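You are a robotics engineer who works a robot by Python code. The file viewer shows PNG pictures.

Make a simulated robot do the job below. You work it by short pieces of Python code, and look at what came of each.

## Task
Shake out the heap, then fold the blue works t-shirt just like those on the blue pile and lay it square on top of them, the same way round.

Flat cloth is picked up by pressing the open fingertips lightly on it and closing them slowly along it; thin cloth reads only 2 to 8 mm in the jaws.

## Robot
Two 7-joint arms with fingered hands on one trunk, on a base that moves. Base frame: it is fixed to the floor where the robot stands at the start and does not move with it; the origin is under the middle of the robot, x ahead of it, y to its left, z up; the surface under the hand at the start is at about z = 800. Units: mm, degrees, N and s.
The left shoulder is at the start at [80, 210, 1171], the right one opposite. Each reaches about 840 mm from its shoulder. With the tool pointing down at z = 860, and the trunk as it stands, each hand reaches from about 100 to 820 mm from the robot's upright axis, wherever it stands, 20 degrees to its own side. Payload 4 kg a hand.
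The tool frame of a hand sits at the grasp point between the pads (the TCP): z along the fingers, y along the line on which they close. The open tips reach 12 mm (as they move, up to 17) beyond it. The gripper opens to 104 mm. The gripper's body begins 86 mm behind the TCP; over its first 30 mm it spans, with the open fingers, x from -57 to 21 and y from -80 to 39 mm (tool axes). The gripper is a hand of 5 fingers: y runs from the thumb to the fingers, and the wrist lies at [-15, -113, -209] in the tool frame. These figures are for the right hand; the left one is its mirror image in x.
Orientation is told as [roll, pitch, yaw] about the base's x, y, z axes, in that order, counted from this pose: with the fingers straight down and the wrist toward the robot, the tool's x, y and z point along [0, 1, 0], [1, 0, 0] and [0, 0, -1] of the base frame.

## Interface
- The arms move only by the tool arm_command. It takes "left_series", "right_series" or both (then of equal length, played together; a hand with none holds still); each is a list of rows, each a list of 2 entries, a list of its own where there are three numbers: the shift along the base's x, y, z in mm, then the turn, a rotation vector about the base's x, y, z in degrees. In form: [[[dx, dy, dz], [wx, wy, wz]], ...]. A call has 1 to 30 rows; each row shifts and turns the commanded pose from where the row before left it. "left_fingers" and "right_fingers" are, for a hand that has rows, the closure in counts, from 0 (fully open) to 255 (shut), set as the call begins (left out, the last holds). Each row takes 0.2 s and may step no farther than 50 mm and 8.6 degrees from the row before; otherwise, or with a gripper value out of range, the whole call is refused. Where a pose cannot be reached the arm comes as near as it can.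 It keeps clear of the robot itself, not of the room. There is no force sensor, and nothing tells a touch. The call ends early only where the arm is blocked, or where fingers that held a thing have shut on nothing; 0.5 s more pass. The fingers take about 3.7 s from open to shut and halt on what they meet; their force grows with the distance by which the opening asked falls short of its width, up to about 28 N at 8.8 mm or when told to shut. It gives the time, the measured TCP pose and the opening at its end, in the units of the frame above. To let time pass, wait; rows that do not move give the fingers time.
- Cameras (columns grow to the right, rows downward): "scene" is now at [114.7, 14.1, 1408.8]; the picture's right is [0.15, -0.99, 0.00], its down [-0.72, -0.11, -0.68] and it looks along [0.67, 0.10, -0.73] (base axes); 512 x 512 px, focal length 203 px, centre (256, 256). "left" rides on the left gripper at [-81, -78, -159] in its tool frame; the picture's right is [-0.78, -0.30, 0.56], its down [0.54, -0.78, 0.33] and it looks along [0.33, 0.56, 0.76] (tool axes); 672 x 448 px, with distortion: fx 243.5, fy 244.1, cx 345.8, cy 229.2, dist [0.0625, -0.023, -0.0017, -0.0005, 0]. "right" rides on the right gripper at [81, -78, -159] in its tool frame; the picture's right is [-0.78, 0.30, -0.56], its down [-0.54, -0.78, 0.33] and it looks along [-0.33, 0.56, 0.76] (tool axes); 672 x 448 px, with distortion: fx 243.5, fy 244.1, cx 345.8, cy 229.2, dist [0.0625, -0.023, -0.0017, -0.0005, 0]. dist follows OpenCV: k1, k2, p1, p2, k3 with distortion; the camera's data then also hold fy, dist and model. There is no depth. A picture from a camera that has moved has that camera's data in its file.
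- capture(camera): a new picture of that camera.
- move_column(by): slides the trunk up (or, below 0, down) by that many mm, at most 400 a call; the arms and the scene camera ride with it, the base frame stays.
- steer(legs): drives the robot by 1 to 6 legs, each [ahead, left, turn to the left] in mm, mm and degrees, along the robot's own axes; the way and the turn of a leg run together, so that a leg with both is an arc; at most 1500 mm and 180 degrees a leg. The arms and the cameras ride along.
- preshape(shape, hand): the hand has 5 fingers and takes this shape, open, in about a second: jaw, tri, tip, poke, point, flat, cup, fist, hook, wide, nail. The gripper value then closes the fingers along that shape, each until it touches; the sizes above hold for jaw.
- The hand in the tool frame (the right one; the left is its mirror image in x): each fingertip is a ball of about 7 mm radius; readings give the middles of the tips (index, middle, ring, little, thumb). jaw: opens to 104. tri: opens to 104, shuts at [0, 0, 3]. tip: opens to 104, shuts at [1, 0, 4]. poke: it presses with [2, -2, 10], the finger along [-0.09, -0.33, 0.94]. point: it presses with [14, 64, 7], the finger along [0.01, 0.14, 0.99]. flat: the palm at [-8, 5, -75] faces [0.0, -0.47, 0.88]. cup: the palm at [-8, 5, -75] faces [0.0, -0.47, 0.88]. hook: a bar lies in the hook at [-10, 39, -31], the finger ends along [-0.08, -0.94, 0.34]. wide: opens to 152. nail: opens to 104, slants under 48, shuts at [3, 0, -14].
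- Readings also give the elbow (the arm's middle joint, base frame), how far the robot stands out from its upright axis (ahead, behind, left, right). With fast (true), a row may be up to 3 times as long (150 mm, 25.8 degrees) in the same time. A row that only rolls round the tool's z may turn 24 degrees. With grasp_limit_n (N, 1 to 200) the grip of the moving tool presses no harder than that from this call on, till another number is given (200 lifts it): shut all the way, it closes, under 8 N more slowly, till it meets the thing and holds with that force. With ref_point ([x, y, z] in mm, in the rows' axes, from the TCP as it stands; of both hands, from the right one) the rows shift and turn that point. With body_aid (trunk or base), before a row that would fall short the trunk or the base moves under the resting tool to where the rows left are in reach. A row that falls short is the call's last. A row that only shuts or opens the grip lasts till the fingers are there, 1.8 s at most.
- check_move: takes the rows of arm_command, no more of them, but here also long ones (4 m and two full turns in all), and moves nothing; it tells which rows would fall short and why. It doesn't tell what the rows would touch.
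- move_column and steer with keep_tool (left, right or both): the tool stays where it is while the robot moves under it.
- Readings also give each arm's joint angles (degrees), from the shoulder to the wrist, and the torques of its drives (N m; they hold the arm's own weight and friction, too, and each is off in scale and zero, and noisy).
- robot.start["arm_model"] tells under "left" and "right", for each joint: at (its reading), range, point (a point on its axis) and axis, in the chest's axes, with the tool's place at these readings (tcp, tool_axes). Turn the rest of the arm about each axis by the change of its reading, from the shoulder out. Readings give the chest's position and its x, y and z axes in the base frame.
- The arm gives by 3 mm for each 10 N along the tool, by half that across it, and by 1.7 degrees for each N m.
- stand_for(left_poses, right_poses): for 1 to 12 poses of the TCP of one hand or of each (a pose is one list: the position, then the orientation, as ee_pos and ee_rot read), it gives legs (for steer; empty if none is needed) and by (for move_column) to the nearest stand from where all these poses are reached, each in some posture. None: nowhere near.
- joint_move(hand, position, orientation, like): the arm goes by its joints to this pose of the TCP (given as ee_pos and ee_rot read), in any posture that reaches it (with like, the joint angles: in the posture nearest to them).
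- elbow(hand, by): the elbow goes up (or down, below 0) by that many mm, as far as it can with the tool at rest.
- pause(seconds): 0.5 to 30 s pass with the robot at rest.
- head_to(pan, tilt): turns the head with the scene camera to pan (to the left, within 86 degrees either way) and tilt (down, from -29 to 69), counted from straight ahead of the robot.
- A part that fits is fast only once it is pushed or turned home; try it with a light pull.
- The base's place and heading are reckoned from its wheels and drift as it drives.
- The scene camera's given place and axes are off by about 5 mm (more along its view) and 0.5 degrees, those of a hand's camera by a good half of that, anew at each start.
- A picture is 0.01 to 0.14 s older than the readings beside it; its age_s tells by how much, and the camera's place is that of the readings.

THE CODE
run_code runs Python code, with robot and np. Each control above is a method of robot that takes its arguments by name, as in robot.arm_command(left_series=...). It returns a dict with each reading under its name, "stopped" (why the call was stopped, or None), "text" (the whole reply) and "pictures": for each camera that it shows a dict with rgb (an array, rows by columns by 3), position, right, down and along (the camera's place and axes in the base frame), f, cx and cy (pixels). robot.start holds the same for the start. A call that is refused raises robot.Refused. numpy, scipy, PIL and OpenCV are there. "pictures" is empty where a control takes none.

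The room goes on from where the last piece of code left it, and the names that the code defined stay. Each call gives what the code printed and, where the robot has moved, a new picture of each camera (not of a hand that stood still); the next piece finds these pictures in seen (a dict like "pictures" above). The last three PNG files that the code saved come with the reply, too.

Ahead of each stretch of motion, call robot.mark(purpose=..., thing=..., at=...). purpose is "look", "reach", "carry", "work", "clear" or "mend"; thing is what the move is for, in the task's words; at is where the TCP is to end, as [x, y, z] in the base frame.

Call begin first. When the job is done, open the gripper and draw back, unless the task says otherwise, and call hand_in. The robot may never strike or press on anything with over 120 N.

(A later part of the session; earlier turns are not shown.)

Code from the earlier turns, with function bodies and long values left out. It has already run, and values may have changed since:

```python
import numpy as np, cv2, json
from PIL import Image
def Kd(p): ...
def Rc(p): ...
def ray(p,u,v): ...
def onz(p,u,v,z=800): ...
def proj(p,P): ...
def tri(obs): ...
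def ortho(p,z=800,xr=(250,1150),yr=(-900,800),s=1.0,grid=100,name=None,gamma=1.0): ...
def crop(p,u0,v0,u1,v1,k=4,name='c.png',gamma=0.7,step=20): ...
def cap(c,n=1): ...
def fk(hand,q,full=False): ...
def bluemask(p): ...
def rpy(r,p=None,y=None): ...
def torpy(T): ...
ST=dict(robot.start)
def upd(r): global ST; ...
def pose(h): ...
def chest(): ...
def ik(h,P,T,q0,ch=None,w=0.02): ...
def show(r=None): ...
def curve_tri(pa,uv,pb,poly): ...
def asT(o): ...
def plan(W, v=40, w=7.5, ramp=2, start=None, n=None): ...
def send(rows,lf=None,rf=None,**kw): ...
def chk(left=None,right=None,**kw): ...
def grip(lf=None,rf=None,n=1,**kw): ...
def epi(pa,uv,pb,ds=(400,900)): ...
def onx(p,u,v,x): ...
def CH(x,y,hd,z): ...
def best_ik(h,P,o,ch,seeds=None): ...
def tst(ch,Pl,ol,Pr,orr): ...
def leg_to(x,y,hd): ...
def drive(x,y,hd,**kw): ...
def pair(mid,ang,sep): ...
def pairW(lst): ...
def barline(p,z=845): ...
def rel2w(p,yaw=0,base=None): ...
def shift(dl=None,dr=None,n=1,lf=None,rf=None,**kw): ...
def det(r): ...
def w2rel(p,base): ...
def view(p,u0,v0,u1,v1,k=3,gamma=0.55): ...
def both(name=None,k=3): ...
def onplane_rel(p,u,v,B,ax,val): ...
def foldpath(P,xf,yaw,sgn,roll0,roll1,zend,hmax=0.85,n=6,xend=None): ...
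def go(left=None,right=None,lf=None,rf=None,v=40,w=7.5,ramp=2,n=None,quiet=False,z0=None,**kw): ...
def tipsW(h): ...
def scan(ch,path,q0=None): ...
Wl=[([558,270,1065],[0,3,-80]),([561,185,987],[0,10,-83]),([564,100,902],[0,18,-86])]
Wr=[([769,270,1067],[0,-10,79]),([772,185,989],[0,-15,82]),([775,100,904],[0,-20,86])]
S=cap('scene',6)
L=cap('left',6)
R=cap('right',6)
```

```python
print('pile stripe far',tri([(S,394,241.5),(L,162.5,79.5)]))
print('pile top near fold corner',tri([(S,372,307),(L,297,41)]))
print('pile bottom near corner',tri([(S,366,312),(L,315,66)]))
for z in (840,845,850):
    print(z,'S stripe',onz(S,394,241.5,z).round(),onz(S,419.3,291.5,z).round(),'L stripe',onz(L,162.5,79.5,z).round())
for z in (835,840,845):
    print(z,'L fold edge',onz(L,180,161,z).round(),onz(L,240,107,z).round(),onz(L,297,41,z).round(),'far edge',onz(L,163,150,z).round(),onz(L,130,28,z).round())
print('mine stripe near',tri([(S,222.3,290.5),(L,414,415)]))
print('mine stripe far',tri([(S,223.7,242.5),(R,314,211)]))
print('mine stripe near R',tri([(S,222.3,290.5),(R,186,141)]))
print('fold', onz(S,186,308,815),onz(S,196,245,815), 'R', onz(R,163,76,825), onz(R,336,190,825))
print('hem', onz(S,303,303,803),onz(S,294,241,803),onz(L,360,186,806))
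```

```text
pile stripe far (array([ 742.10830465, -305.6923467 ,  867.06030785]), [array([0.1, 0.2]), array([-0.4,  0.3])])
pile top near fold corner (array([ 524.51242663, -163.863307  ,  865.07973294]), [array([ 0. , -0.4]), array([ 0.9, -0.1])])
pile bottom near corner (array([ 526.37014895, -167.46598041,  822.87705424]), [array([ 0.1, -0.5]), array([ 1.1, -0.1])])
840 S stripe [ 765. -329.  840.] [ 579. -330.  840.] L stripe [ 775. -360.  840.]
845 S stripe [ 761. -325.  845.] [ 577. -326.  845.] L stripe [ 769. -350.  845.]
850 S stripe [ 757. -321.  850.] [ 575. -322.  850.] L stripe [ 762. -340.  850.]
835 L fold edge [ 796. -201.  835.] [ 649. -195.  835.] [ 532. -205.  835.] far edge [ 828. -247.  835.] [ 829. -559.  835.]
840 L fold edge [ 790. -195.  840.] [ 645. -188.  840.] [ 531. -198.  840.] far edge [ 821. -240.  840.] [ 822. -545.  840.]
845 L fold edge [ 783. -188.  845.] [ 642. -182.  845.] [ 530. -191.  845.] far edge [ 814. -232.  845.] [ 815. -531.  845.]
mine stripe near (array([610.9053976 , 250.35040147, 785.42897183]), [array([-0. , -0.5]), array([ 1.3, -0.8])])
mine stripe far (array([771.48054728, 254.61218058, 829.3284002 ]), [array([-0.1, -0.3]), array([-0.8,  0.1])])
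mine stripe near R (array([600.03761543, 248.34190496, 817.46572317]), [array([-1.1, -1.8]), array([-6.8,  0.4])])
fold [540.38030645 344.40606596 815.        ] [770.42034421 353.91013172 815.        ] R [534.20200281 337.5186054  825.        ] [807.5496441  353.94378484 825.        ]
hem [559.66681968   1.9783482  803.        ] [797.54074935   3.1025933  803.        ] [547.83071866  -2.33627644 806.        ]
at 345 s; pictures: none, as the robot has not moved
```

```python
Wl=[([564,70,912],[0,20,-87]),([565,42,905],[0,22,-88])]
Wr=[([775,70,913],[0,-22,87]),([776,40,906],[0,-24,88])]
go(left=Wl,right=Wr,v=14)
S=cap('scene',3)
ortho(S,815,(400,900),(-260,480),1.6,50,'o.png',0.7)
```

```text
t 347.3 stopped: None base [220.8, 144.3, -0.3] chest z 1155.5
  left [564.7, 42.2, 904.7] [0.2, 22.1, -88.1] w 0.0 q [-0.6, 90.3, -93.0, 90.4, 89.2, -72.0, 3.1] elb [600.0, 370.0, 1158.0]
  right [776.0, 40.2, 906.0] [-0.1, -24.3, 87.8] w 1.7 q [40.3, 73.2, -84.8, 60.3, 133.4, -68.8, -82.9] elb [505.0, -268.0, 1067.0]
at 348 s; pictures: scene, right, left, o.png
```

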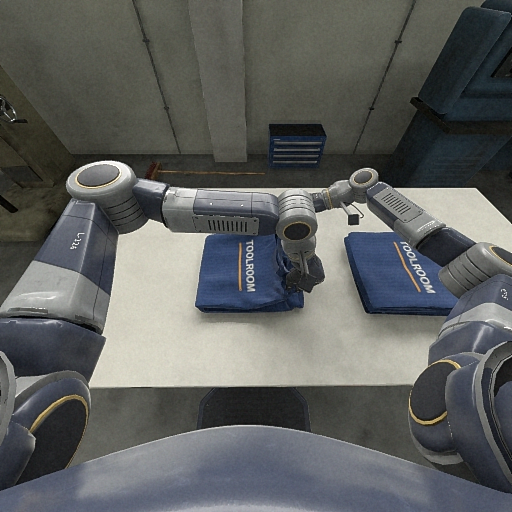

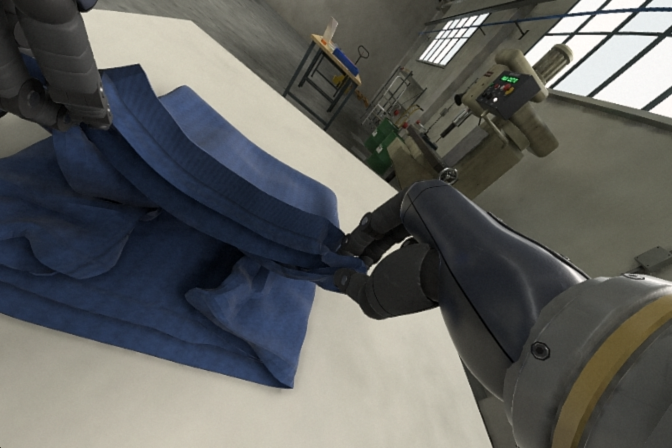

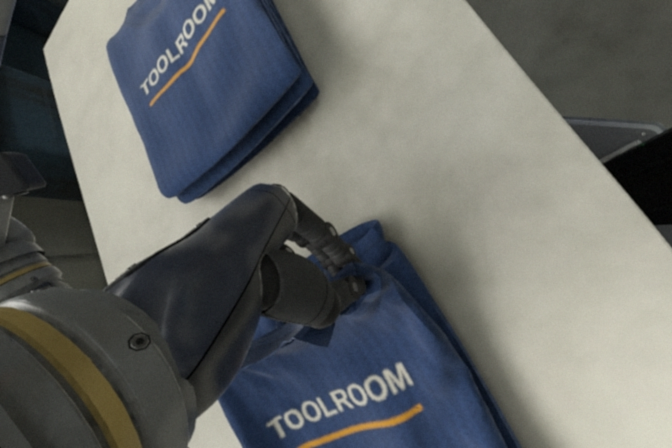

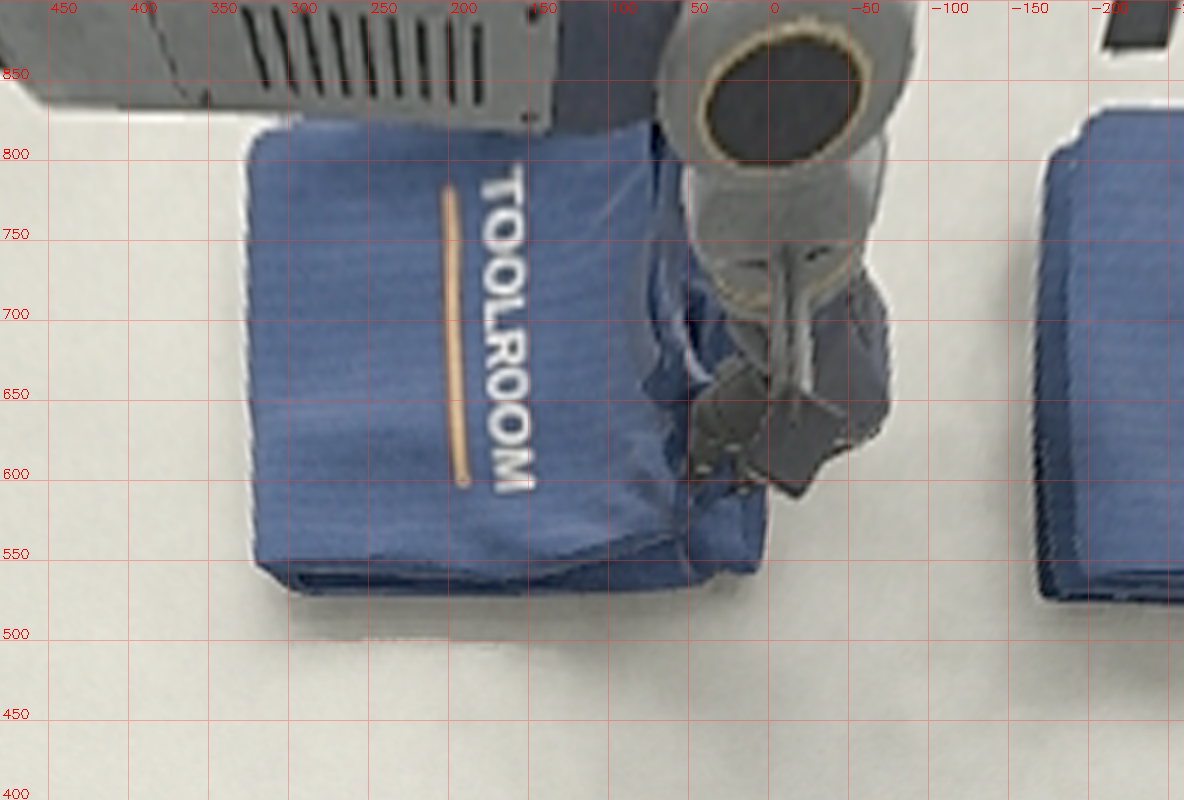

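```python
Wl=[([565,24,882],[0,30,-88]),([565,12,856],[0,36,-88])]
Wr=[([776,22,882],[0,-32,88]),([776,12,856],[0,-38,88])]
chk(left=Wl,right=Wr)
go(left=Wl,right=Wr,v=14)
S=cap('scene',3)
ortho(S,825,(400,900),(-260,480),1.6,50,'o.png',0.7); both('b.png')
```

```text
every row is in reach
left fingertips at the last pose, as now bent (base frame): [[560.0, 11.0, 850.0], [574.0, 10.0, 851.0], [593.0, 13.0, 856.0], [608.0, 6.0, 866.0], [564.0, 20.0, 861.0]]
right fingertips at the last pose, as now bent (base frame): [[769.0, 22.0, 858.0], [788.0, 21.0, 859.0], [804.0, 13.0, 858.0], [819.0, 6.0, 869.0], [775.0, 8.0, 852.0]]
t 349.4 stopped: None base [220.8, 144.3, -0.3] chest z 1155.0
  left [565.4, 11.9, 856.2] [-0.2, 35.7, -88.0] w 0.0 q [-17.6, 86.5, -98.2, 70.6, 89.5, -79.7, 0.7] elb [592.0, 281.0, 1140.0]
  right [776.4, 12.1, 856.1] [0.2, -37.8, 88.0] w 0.3 q [39.5, 62.4, -80.1, 44.4, 140.1, -79.8, -100.8] elb [490.0, -250.0, 1013.0]
at 350 s; pictures: scene, right, left, o.png, b.png
```

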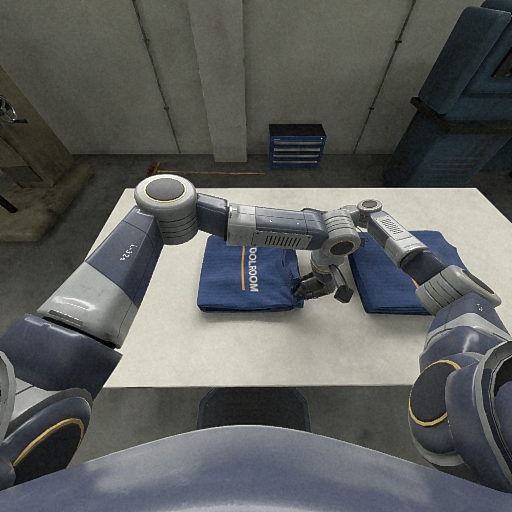

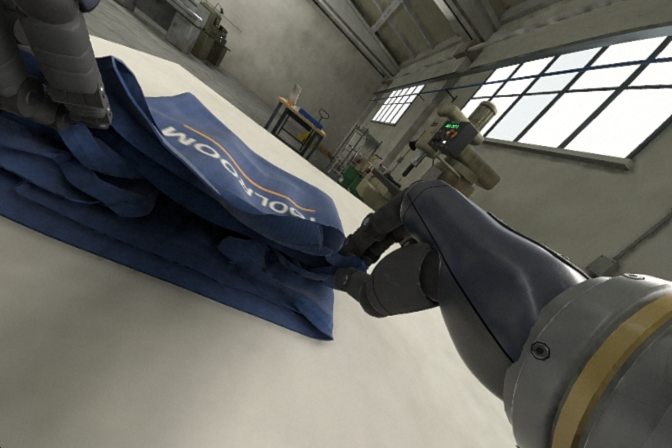

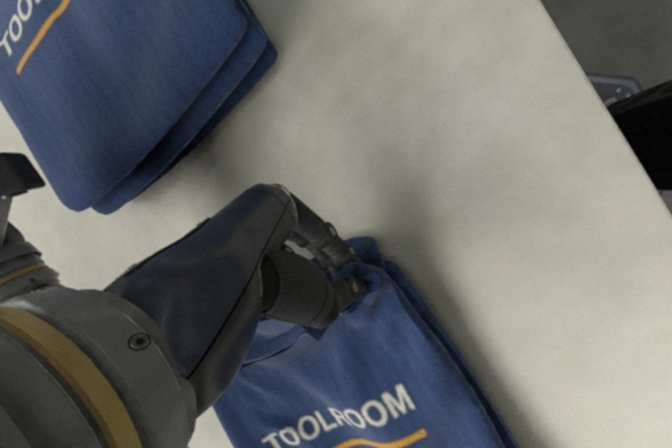

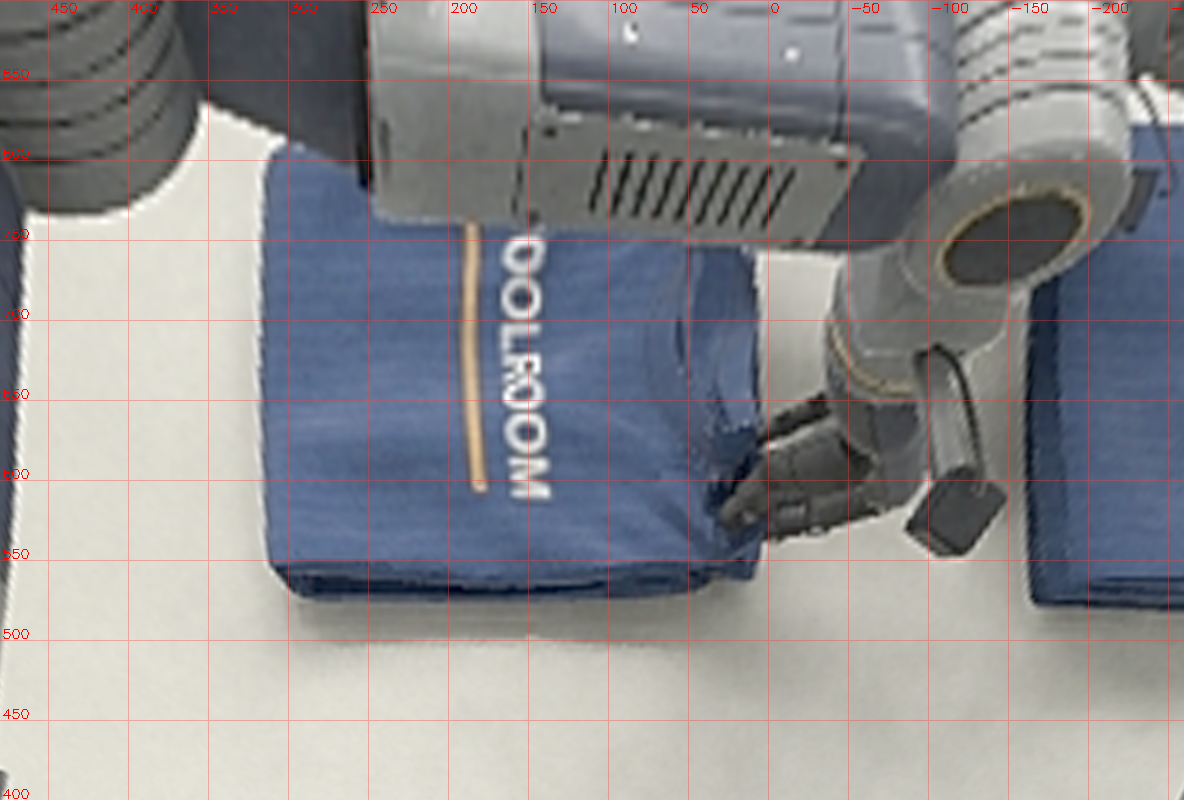

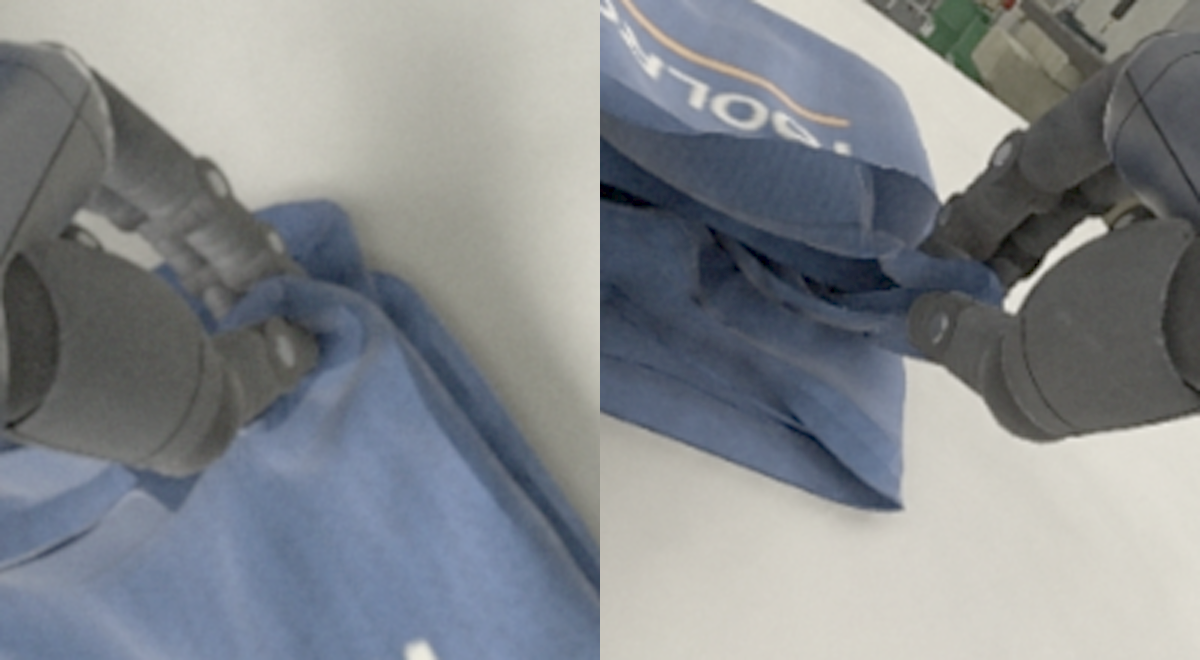

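```python
robot.mark(purpose="clear",thing="shoulder corners of the blue t-shirt",at=[670,-20,852])
go(left=[([565,11,855],[0,30,-88])],right=[([776,11,855],[0,-32,88])],lf=160,rf=160,n=5)
S=cap('scene',3)
ortho(S,825,(400,900),(-260,480),1.6,50,'o.png',0.7); both('b.png')
```

```text
t 350.8 stopped: None base [220.8, 144.3, -0.3] chest z 1157.1
  left [565.3, 11.2, 855.1] [0.0, 30.3, -88.0] w 39.4 q [-13.5, 86.1, -98.1, 75.7, 87.8, -74.5, 1.8] elb [596.0, 302.0, 1140.0]
  right [775.9, 11.0, 855.3] [-0.2, -32.0, 88.3] w 39.4 q [40.5, 64.4, -82.2, 48.5, 136.5, -76.3, -97.3] elb [491.0, -257.0, 1025.0]
at 351 s; pictures: scene, right, left, o.png, b.png
```

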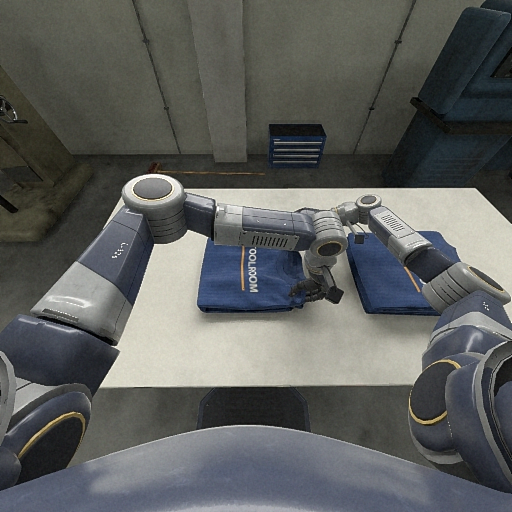

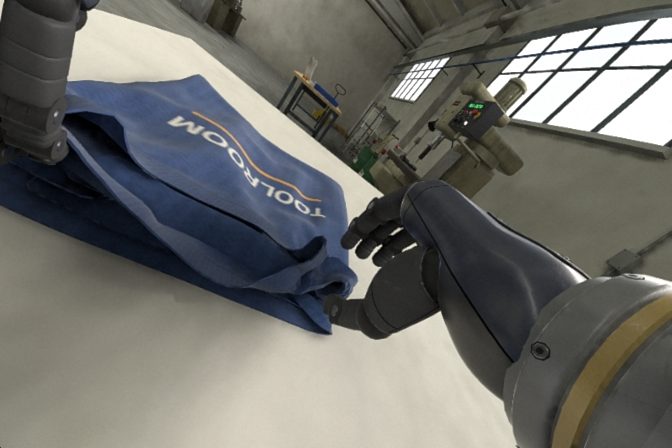

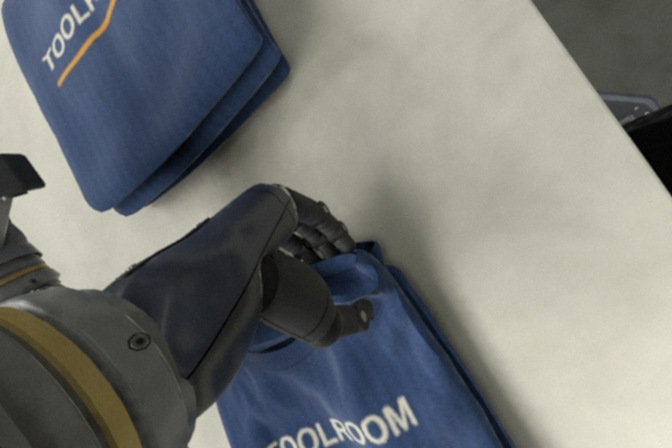

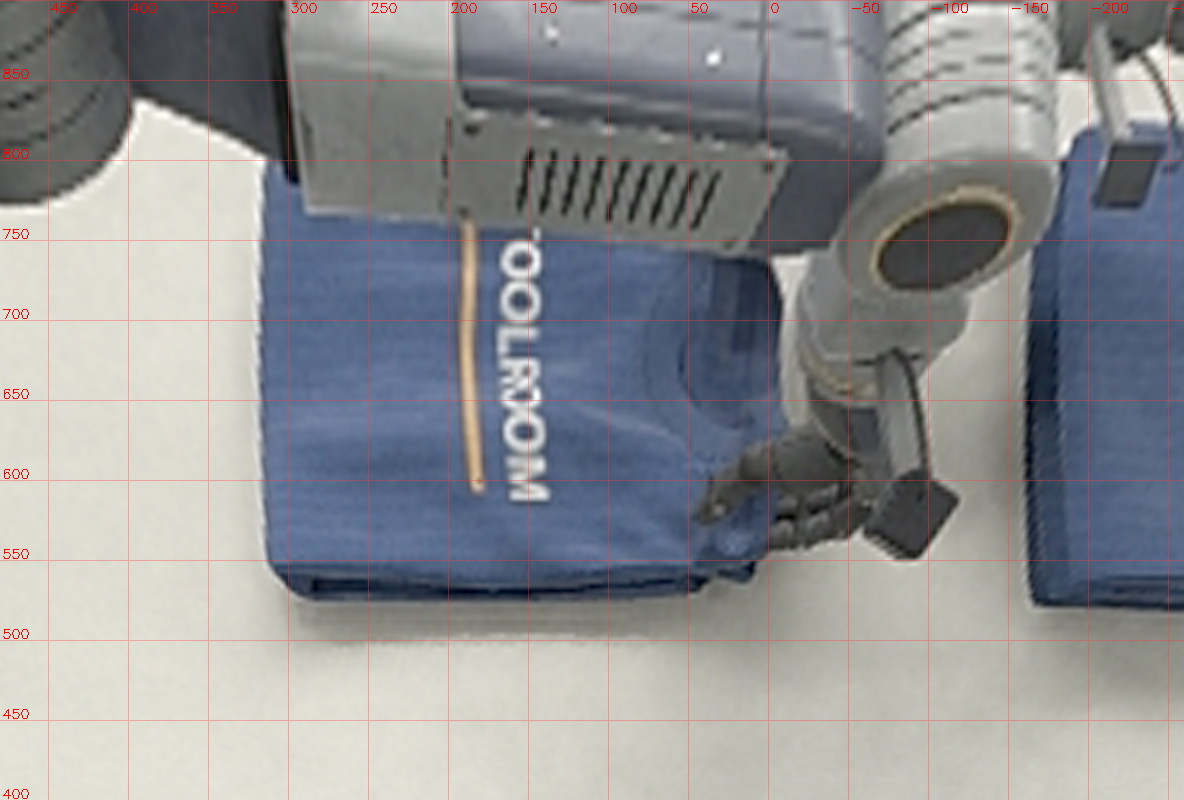

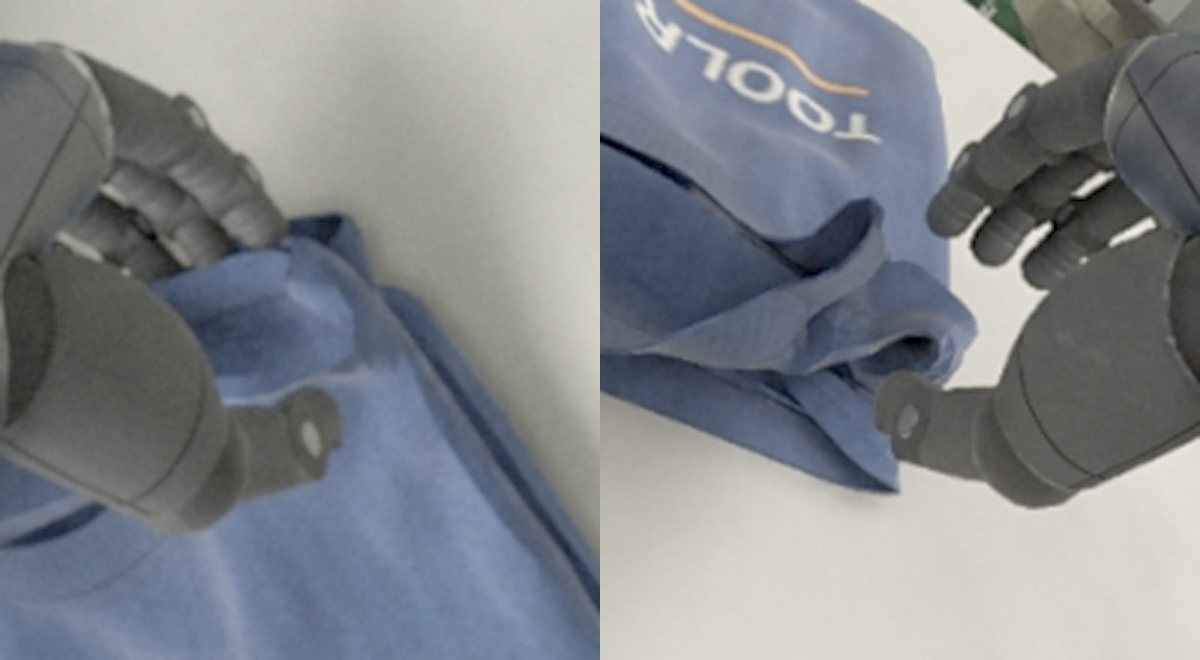

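```python
go(left=[([574,-2,851],[0,14,-88]),([582,-50,847],[0,4,-88])],right=[([765,-2,851],[0,-14,88]),([756,-50,847],[0,-4,88])],v=14)
S=cap('scene',3)
ortho(S,825,(400,900),(-260,480),1.6,50,'o.png',0.7); both('b.png')
```

```text
t 353.4 stopped: None base [220.8, 144.3, -0.3] chest z 1155.5
  left [581.3, -50.6, 847.7] [-0.1, 3.9, -88.1] w 39.1 q [-4.6, 78.4, -95.1, 81.3, 79.9, -50.1, -1.3] elb [595.0, 349.0, 1097.0]
  right [755.1, -50.1, 846.7] [0.0, -4.0, 87.9] w 39.4 q [46.0, 78.5, -95.4, 64.0, 122.9, -68.7, -80.4] elb [489.0, -293.0, 1098.0]
at 353 s; pictures: scene, right, left, o.png, b.png
```

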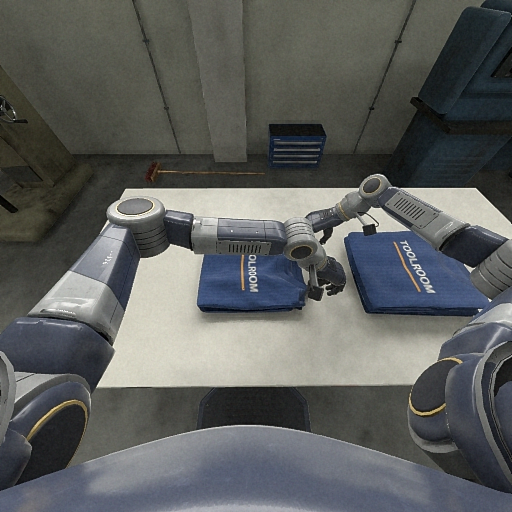

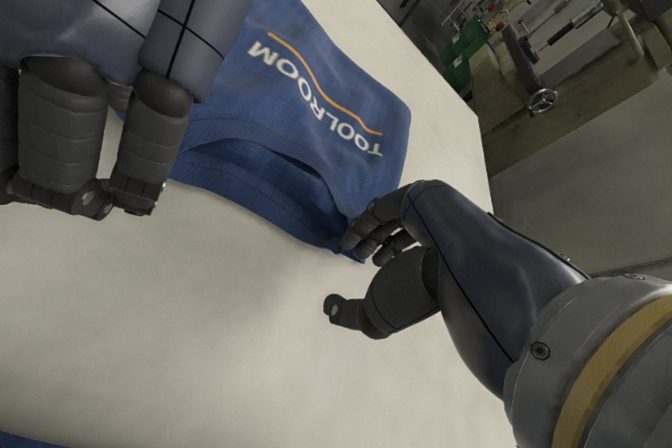

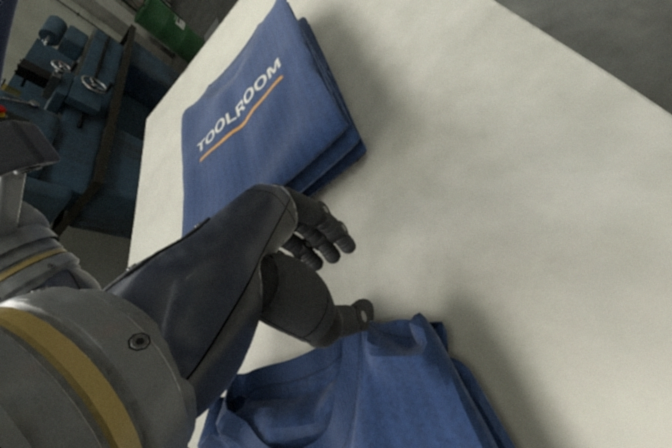

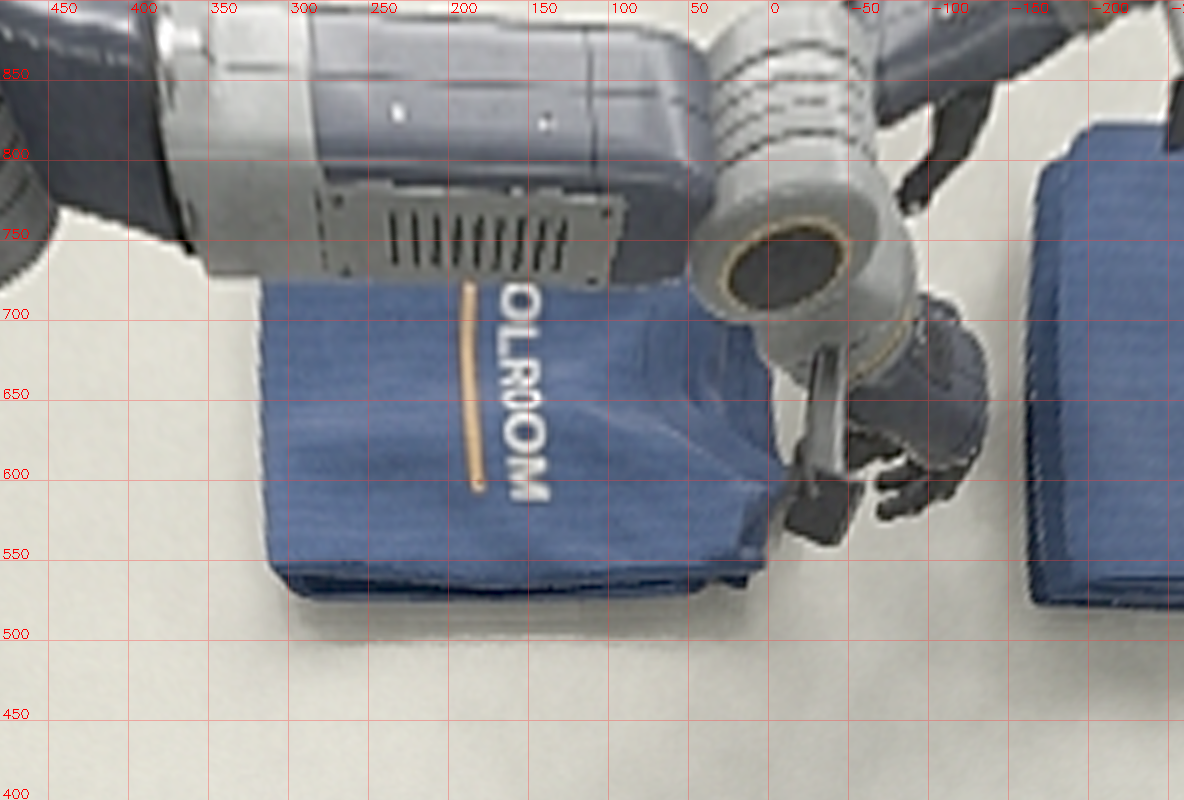

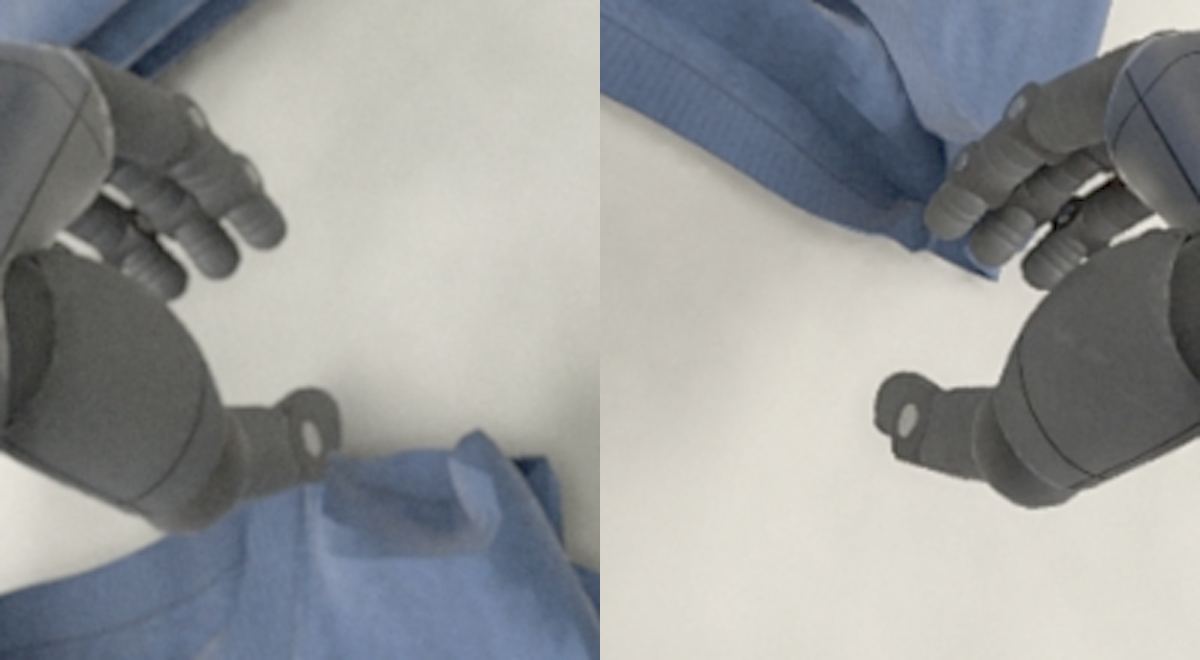

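```python
robot.mark(purpose="reach",thing="folded blue t-shirt",at=[672,10,812])
go(left=[([578,-52,875],[0,2,-89]),([562,0,900],[0,3,-92])],right=[([760,-52,875],[0,-2,89]),([785,-5,900],[0,-3,90])],lf=50,rf=50,v=25)
S=cap('scene',5); L=cap('left',5); R=cap('right',5)
ortho(S,825,(400,900),(-560,380),1.3,50,'o.png',0.7)
a=ortho(L,810,(490,850),(-100,160),2.3,50,None,0.6); b=ortho(R,810,(490,850),(-100,160),2.3,50,None,0.6)
Image.fromarray(np.hstack([a,b])).save('b.png')
```

```text
t 355.0 stopped: None base [220.8, 144.3, -0.3] chest z 1155.6
  left [562.2, 0.3, 899.9] [0.1, 2.8, -92.0] w 83.3 q [6.1, 82.7, -91.7, 95.3, 84.0, -54.8, -3.0] elb [594.0, 404.0, 1118.0]
  right [785.3, -4.6, 900.7] [0.1, -2.7, 89.7] w 84.0 q [36.3, 84.5, -91.7, 58.7, 124.3, -72.2, -74.9] elb [528.0, -260.0, 1128.1]
at 355 s; pictures: scene, right, left, o.png, b.png
```

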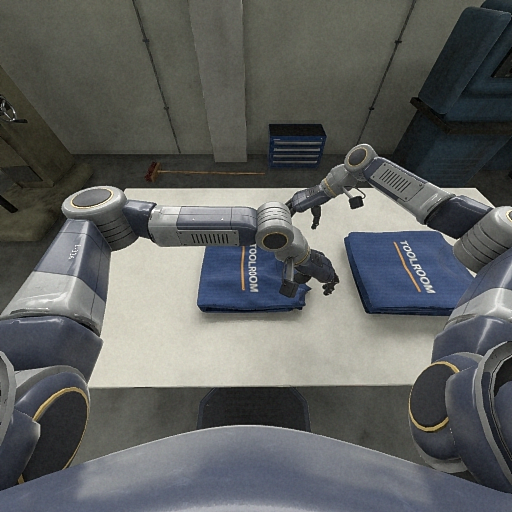

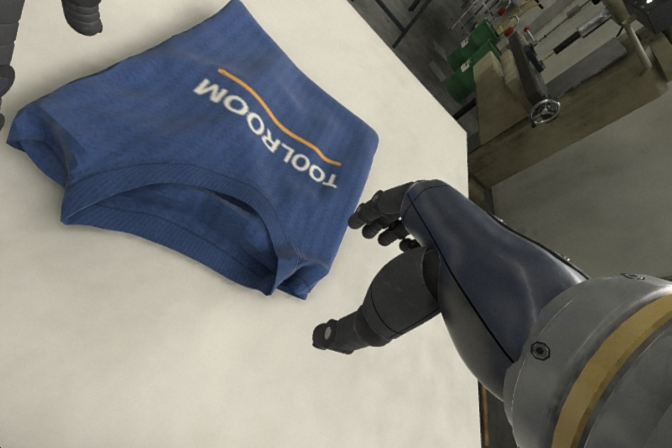

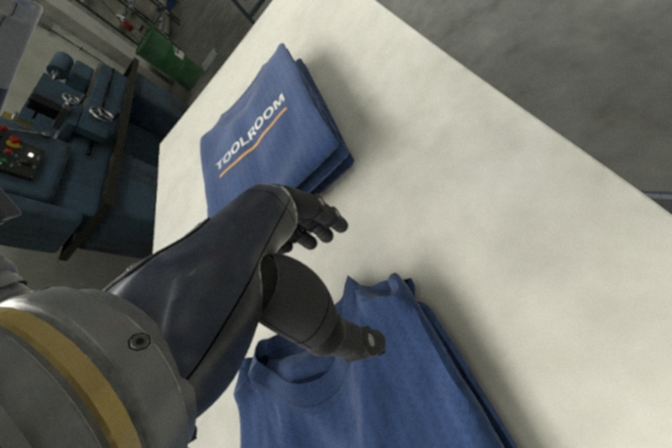

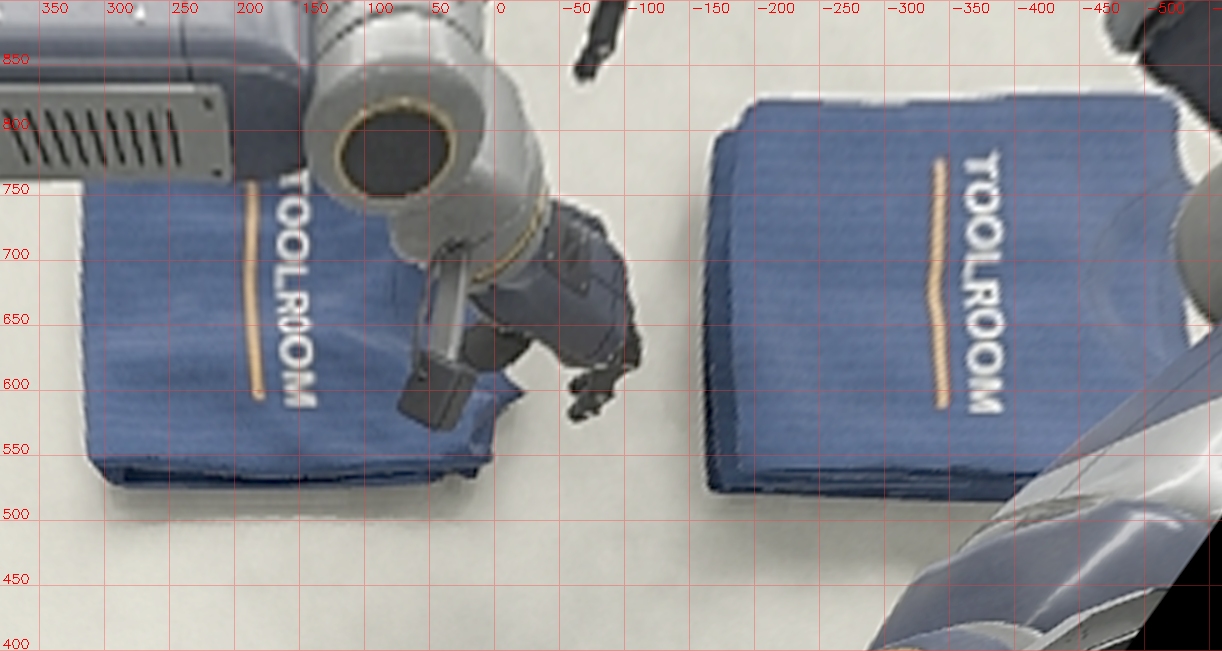

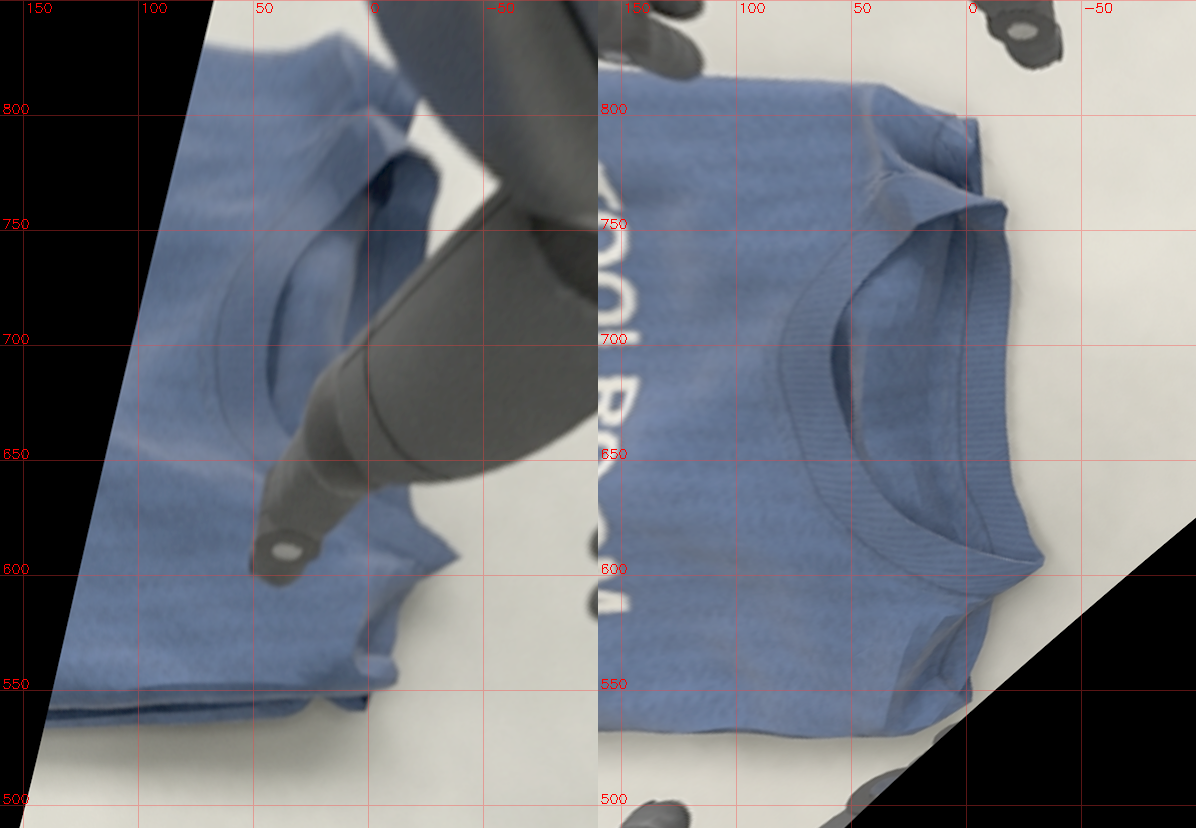

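```python
R=cap('right',8); L=cap('left',8)
crop(R,230,200,370,320,7,'a.png',0.5,10)
crop(R,0,70,130,240,6,'b.png',0.5,10)
crop(L,330,260,450,370,7,'c.png',0.5,10)
print('near neck pt',tri([(R,61,222),(L,348,276)]))
print('near shoulder corner',tri([(R,7,141),(L,396,274)]))
print('front collar low',tri([(R,218,188),(L,292,383)]))
print('stripe near',tri([(R,219,70),(S,245.5,290.5)]),'far',tri([(R,340,164),(S,244.5,246)]))
```

```text
near neck pt (array([606.18413568, -35.83508397, 814.05080514]), [array([-2.8,  0.5]), array([-0.2,  1.2])])
near shoulder corner (array([550.65125122,  -5.54144236, 820.16896986]), [array([-2.7,  0.1]), array([-0.1,  1.2])])
front collar low (array([676.75534809,  37.38544079, 856.34472689]), [array([ 9.6, -3.7]), array([ 3.8, -9.5])])
stripe near (array([591.24553752, 175.22620735, 829.52712539]), [array([-3., -0.]), array([-0.6, -0.8])]) far (array([763.25888391, 183.25292938, 825.58437204]), [array([-3.1,  0.2]), array([-0.4, -1.2])])
at 355 s; pictures: a.png, b.png, c.png
```

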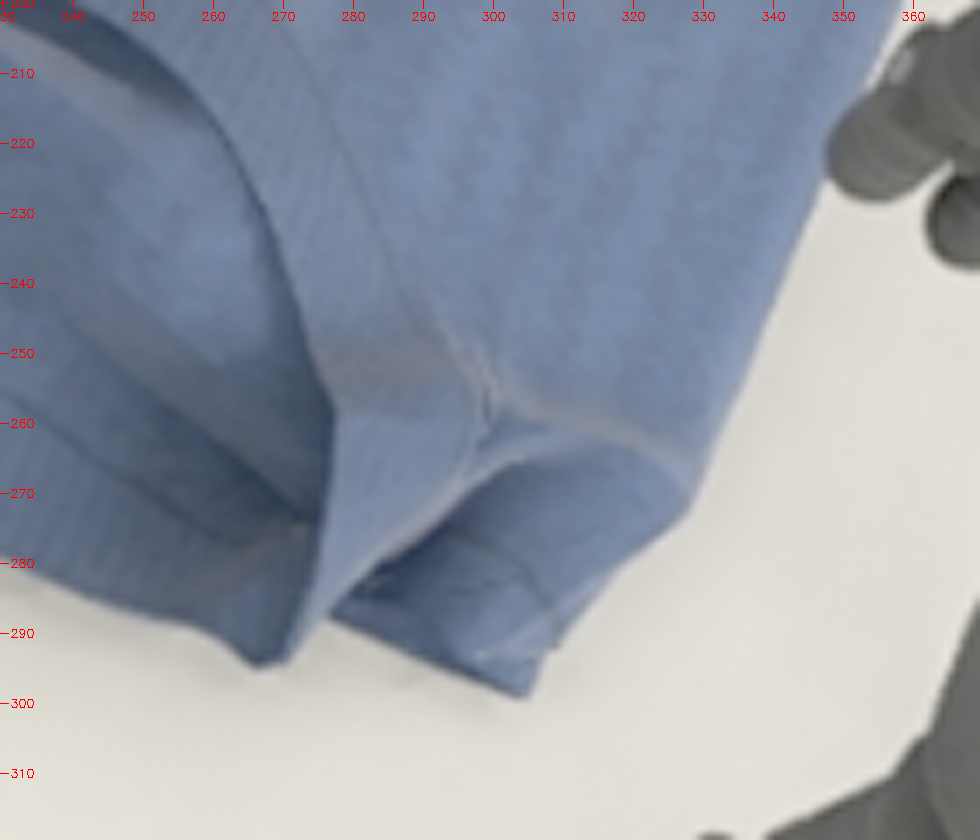

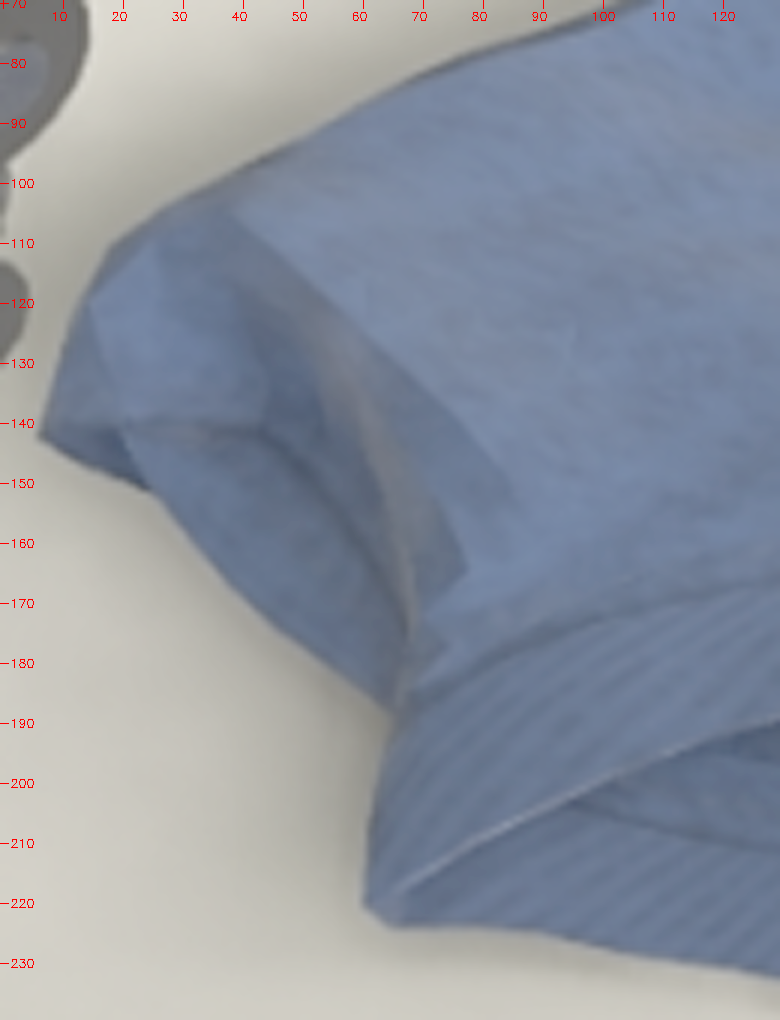

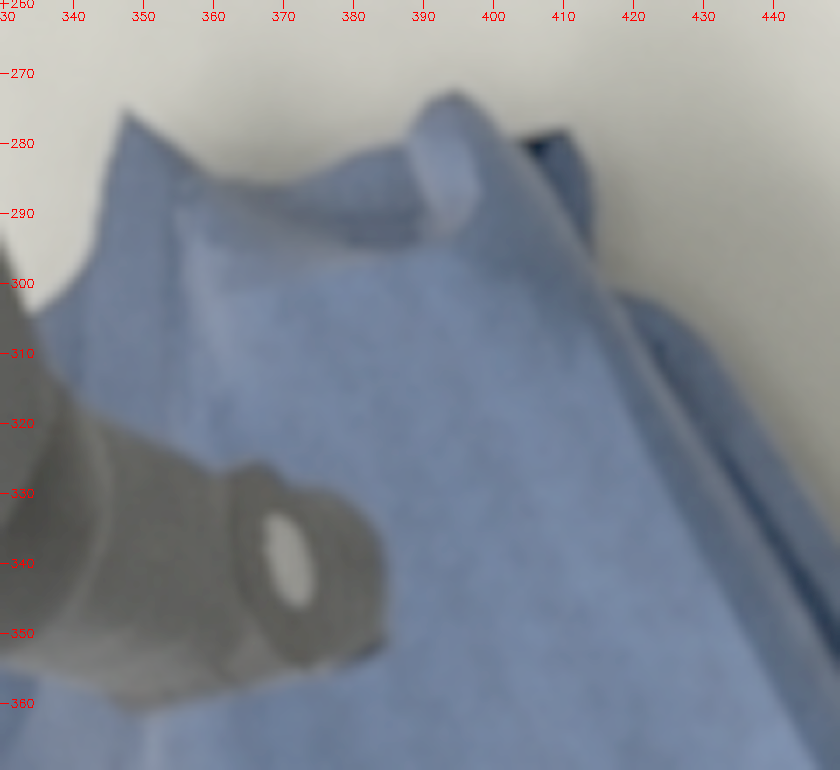

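```python
robot.mark(purpose="reach",thing="folded blue t-shirt",at=[673,23,812])
go(left=[([567,19,862],[0,4,-95]),([568,20,812.8],[0,4,-96])],right=[([779,24,862],[0,-6,90]),([778,25,812.5],[0,-6,90])],v=16)
both('b.png'); det(ST); print(tipsW('left')); print(tipsW('right'))
```

```text
t 357.3 stopped: None base [220.8, 144.3, -0.3] chest z 1156.2
  left [567.9, 20.2, 815.2] [0.1, 4.0, -95.6] w 83.0 q [8.6, 73.1, -99.2, 90.5, 80.4, -49.0, -14.3] elb [582.0, 415.0, 1072.0]
  right [778.3, 25.7, 816.2] [-0.3, -6.3, 90.2] w 84.0 q [33.5, 73.3, -93.1, 55.0, 121.6, -65.4, -81.7] elb [528.0, -243.0, 1071.0]
left [567.9, 20.2, 815.2] [0.1, 4.0, -95.6] 83.0 [[-5.6, 49.0, 3.7], [11.3, 47.7, 4.0], [27.7, 49.2, 0.4], [42.6, 49.5, -14.5], [-0.1, -51.0, 2.6]] [0.16, 9.36, 2.87, 1.15, 0.03, 0.27, 0.02]
right [778.3, 25.7, 816.2] [-0.3, -6.3, 90.2] 84.0 [[5.9, 48.9, 4.2], [-11.6, 50.0, 3.9], [-28.1, 48.6, -0.6], [-42.2, 46.1, -14.4], [0.5, -49.5, 2.8]] [-0.38, 10.2, 0.94, 0.78, -0.2, 0.1, -0.16]
[[558. -28. 808.]
 [575. -28. 808.]
 [591. -31. 811.]
 [605. -34. 826.]
 [573.  71. 816.]]
[[772.  75. 817.]
 [790.  76. 818.]
 [806.  74. 822.]
 [820.  70. 836.]
 [778. -23. 808.]]
at 358 s; pictures: scene, right, left, b.png
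```

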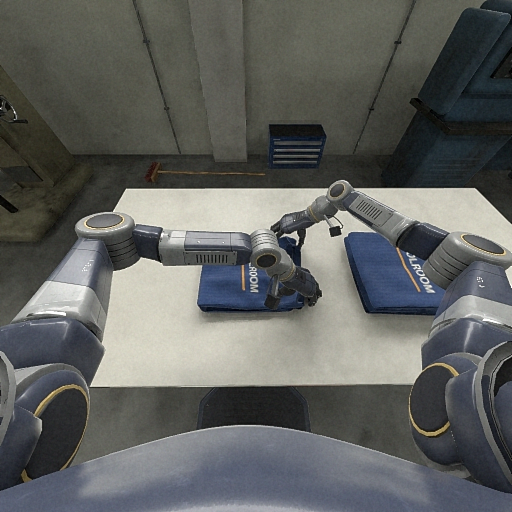

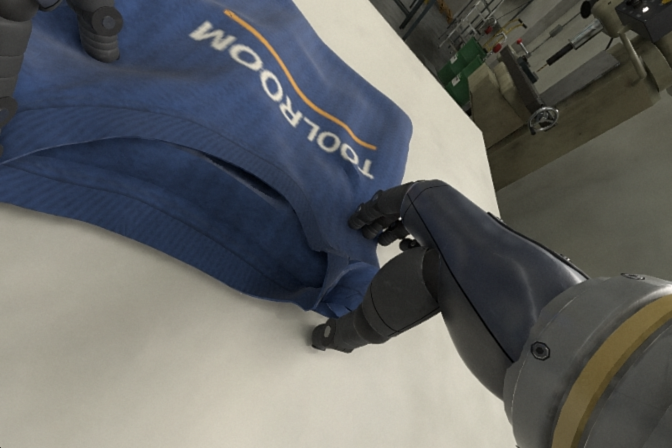

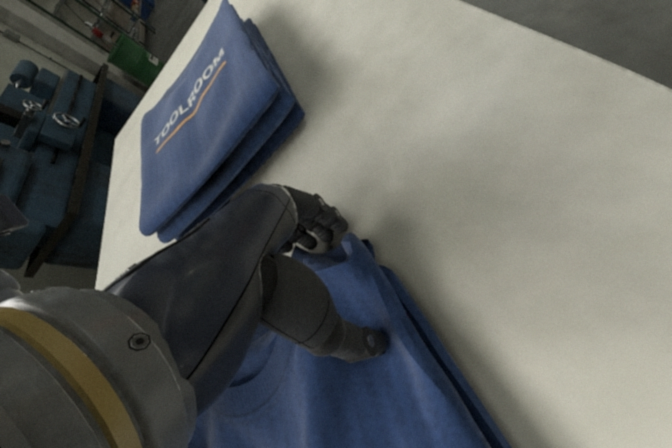

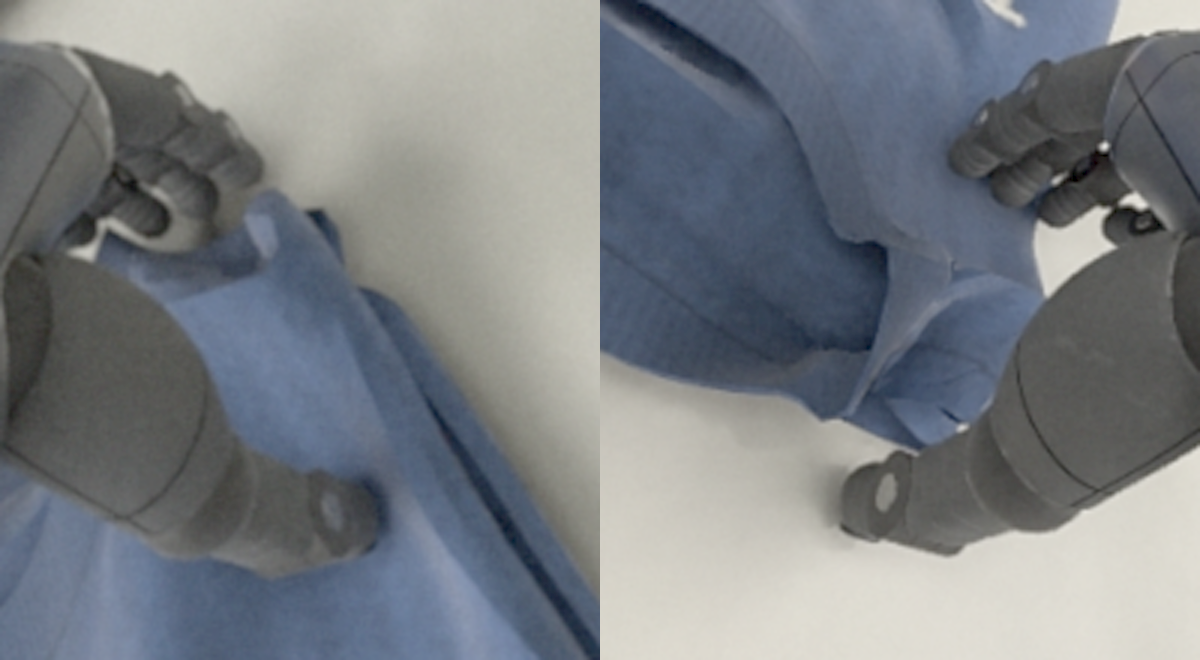

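```python
go(left=[([569.5,35,812.2],[0,9,-96])],right=[([778,40,812.0],[0,-11,90])],lf=150,rf=150,n=7,z0={'left':812.8,'right':812.5})
both('b.png'); det(ST); print(tipsW('left')); print(tipsW('right'))
```

```text
t 360.4 stopped: None base [220.8, 144.3, -0.3] chest z 1155.1
  left [569.8, 33.6, 814.7] [0.2, 8.8, -96.1] w 22.8 q [7.4, 75.3, -99.5, 90.3, 81.0, -53.2, -13.1] elb [586.0, 410.0, 1082.0]
  right [777.7, 40.8, 816.0] [0.2, -11.1, 90.1] w 22.8 q [33.0, 71.4, -91.7, 53.4, 125.1, -65.6, -84.6] elb [527.0, -239.0, 1060.0]
left [569.8, 33.6, 814.7] [0.2, 8.8, -96.1] 22.8 [[-5.8, 17.2, 2.6], [11.3, 17.4, 3.1], [28.1, 13.5, 0.8], [43.2, 15.2, -11.6], [0.1, -15.1, 1.7]] [-0.01, 9.57, 2.78, 0.38, -0.03, -0.13, -0.07]
right [777.7, 40.8, 816.0] [0.2, -11.1, 90.1] 22.8 [[5.8, 12.9, 2.6], [-10.6, 15.1, 3.0], [-27.4, 9.1, 0.8], [-42.6, 11.4, -12.5], [0.8, -18.3, 2.3]] [0.7, 11.44, 1.42, 0.36, -0.53, 0.1, -0.18]
[[562.  18. 809.]
 [579.  16. 809.]
 [596.  17. 812.]
 [611.  12. 824.]
 [572.  49. 815.]]
[[772.  54. 816.]
 [788.  56. 816.]
 [805.  50. 817.]
 [820.  50. 830.]
 [777.  23. 810.]]
at 361 s; pictures: scene, right, left, b.png
```

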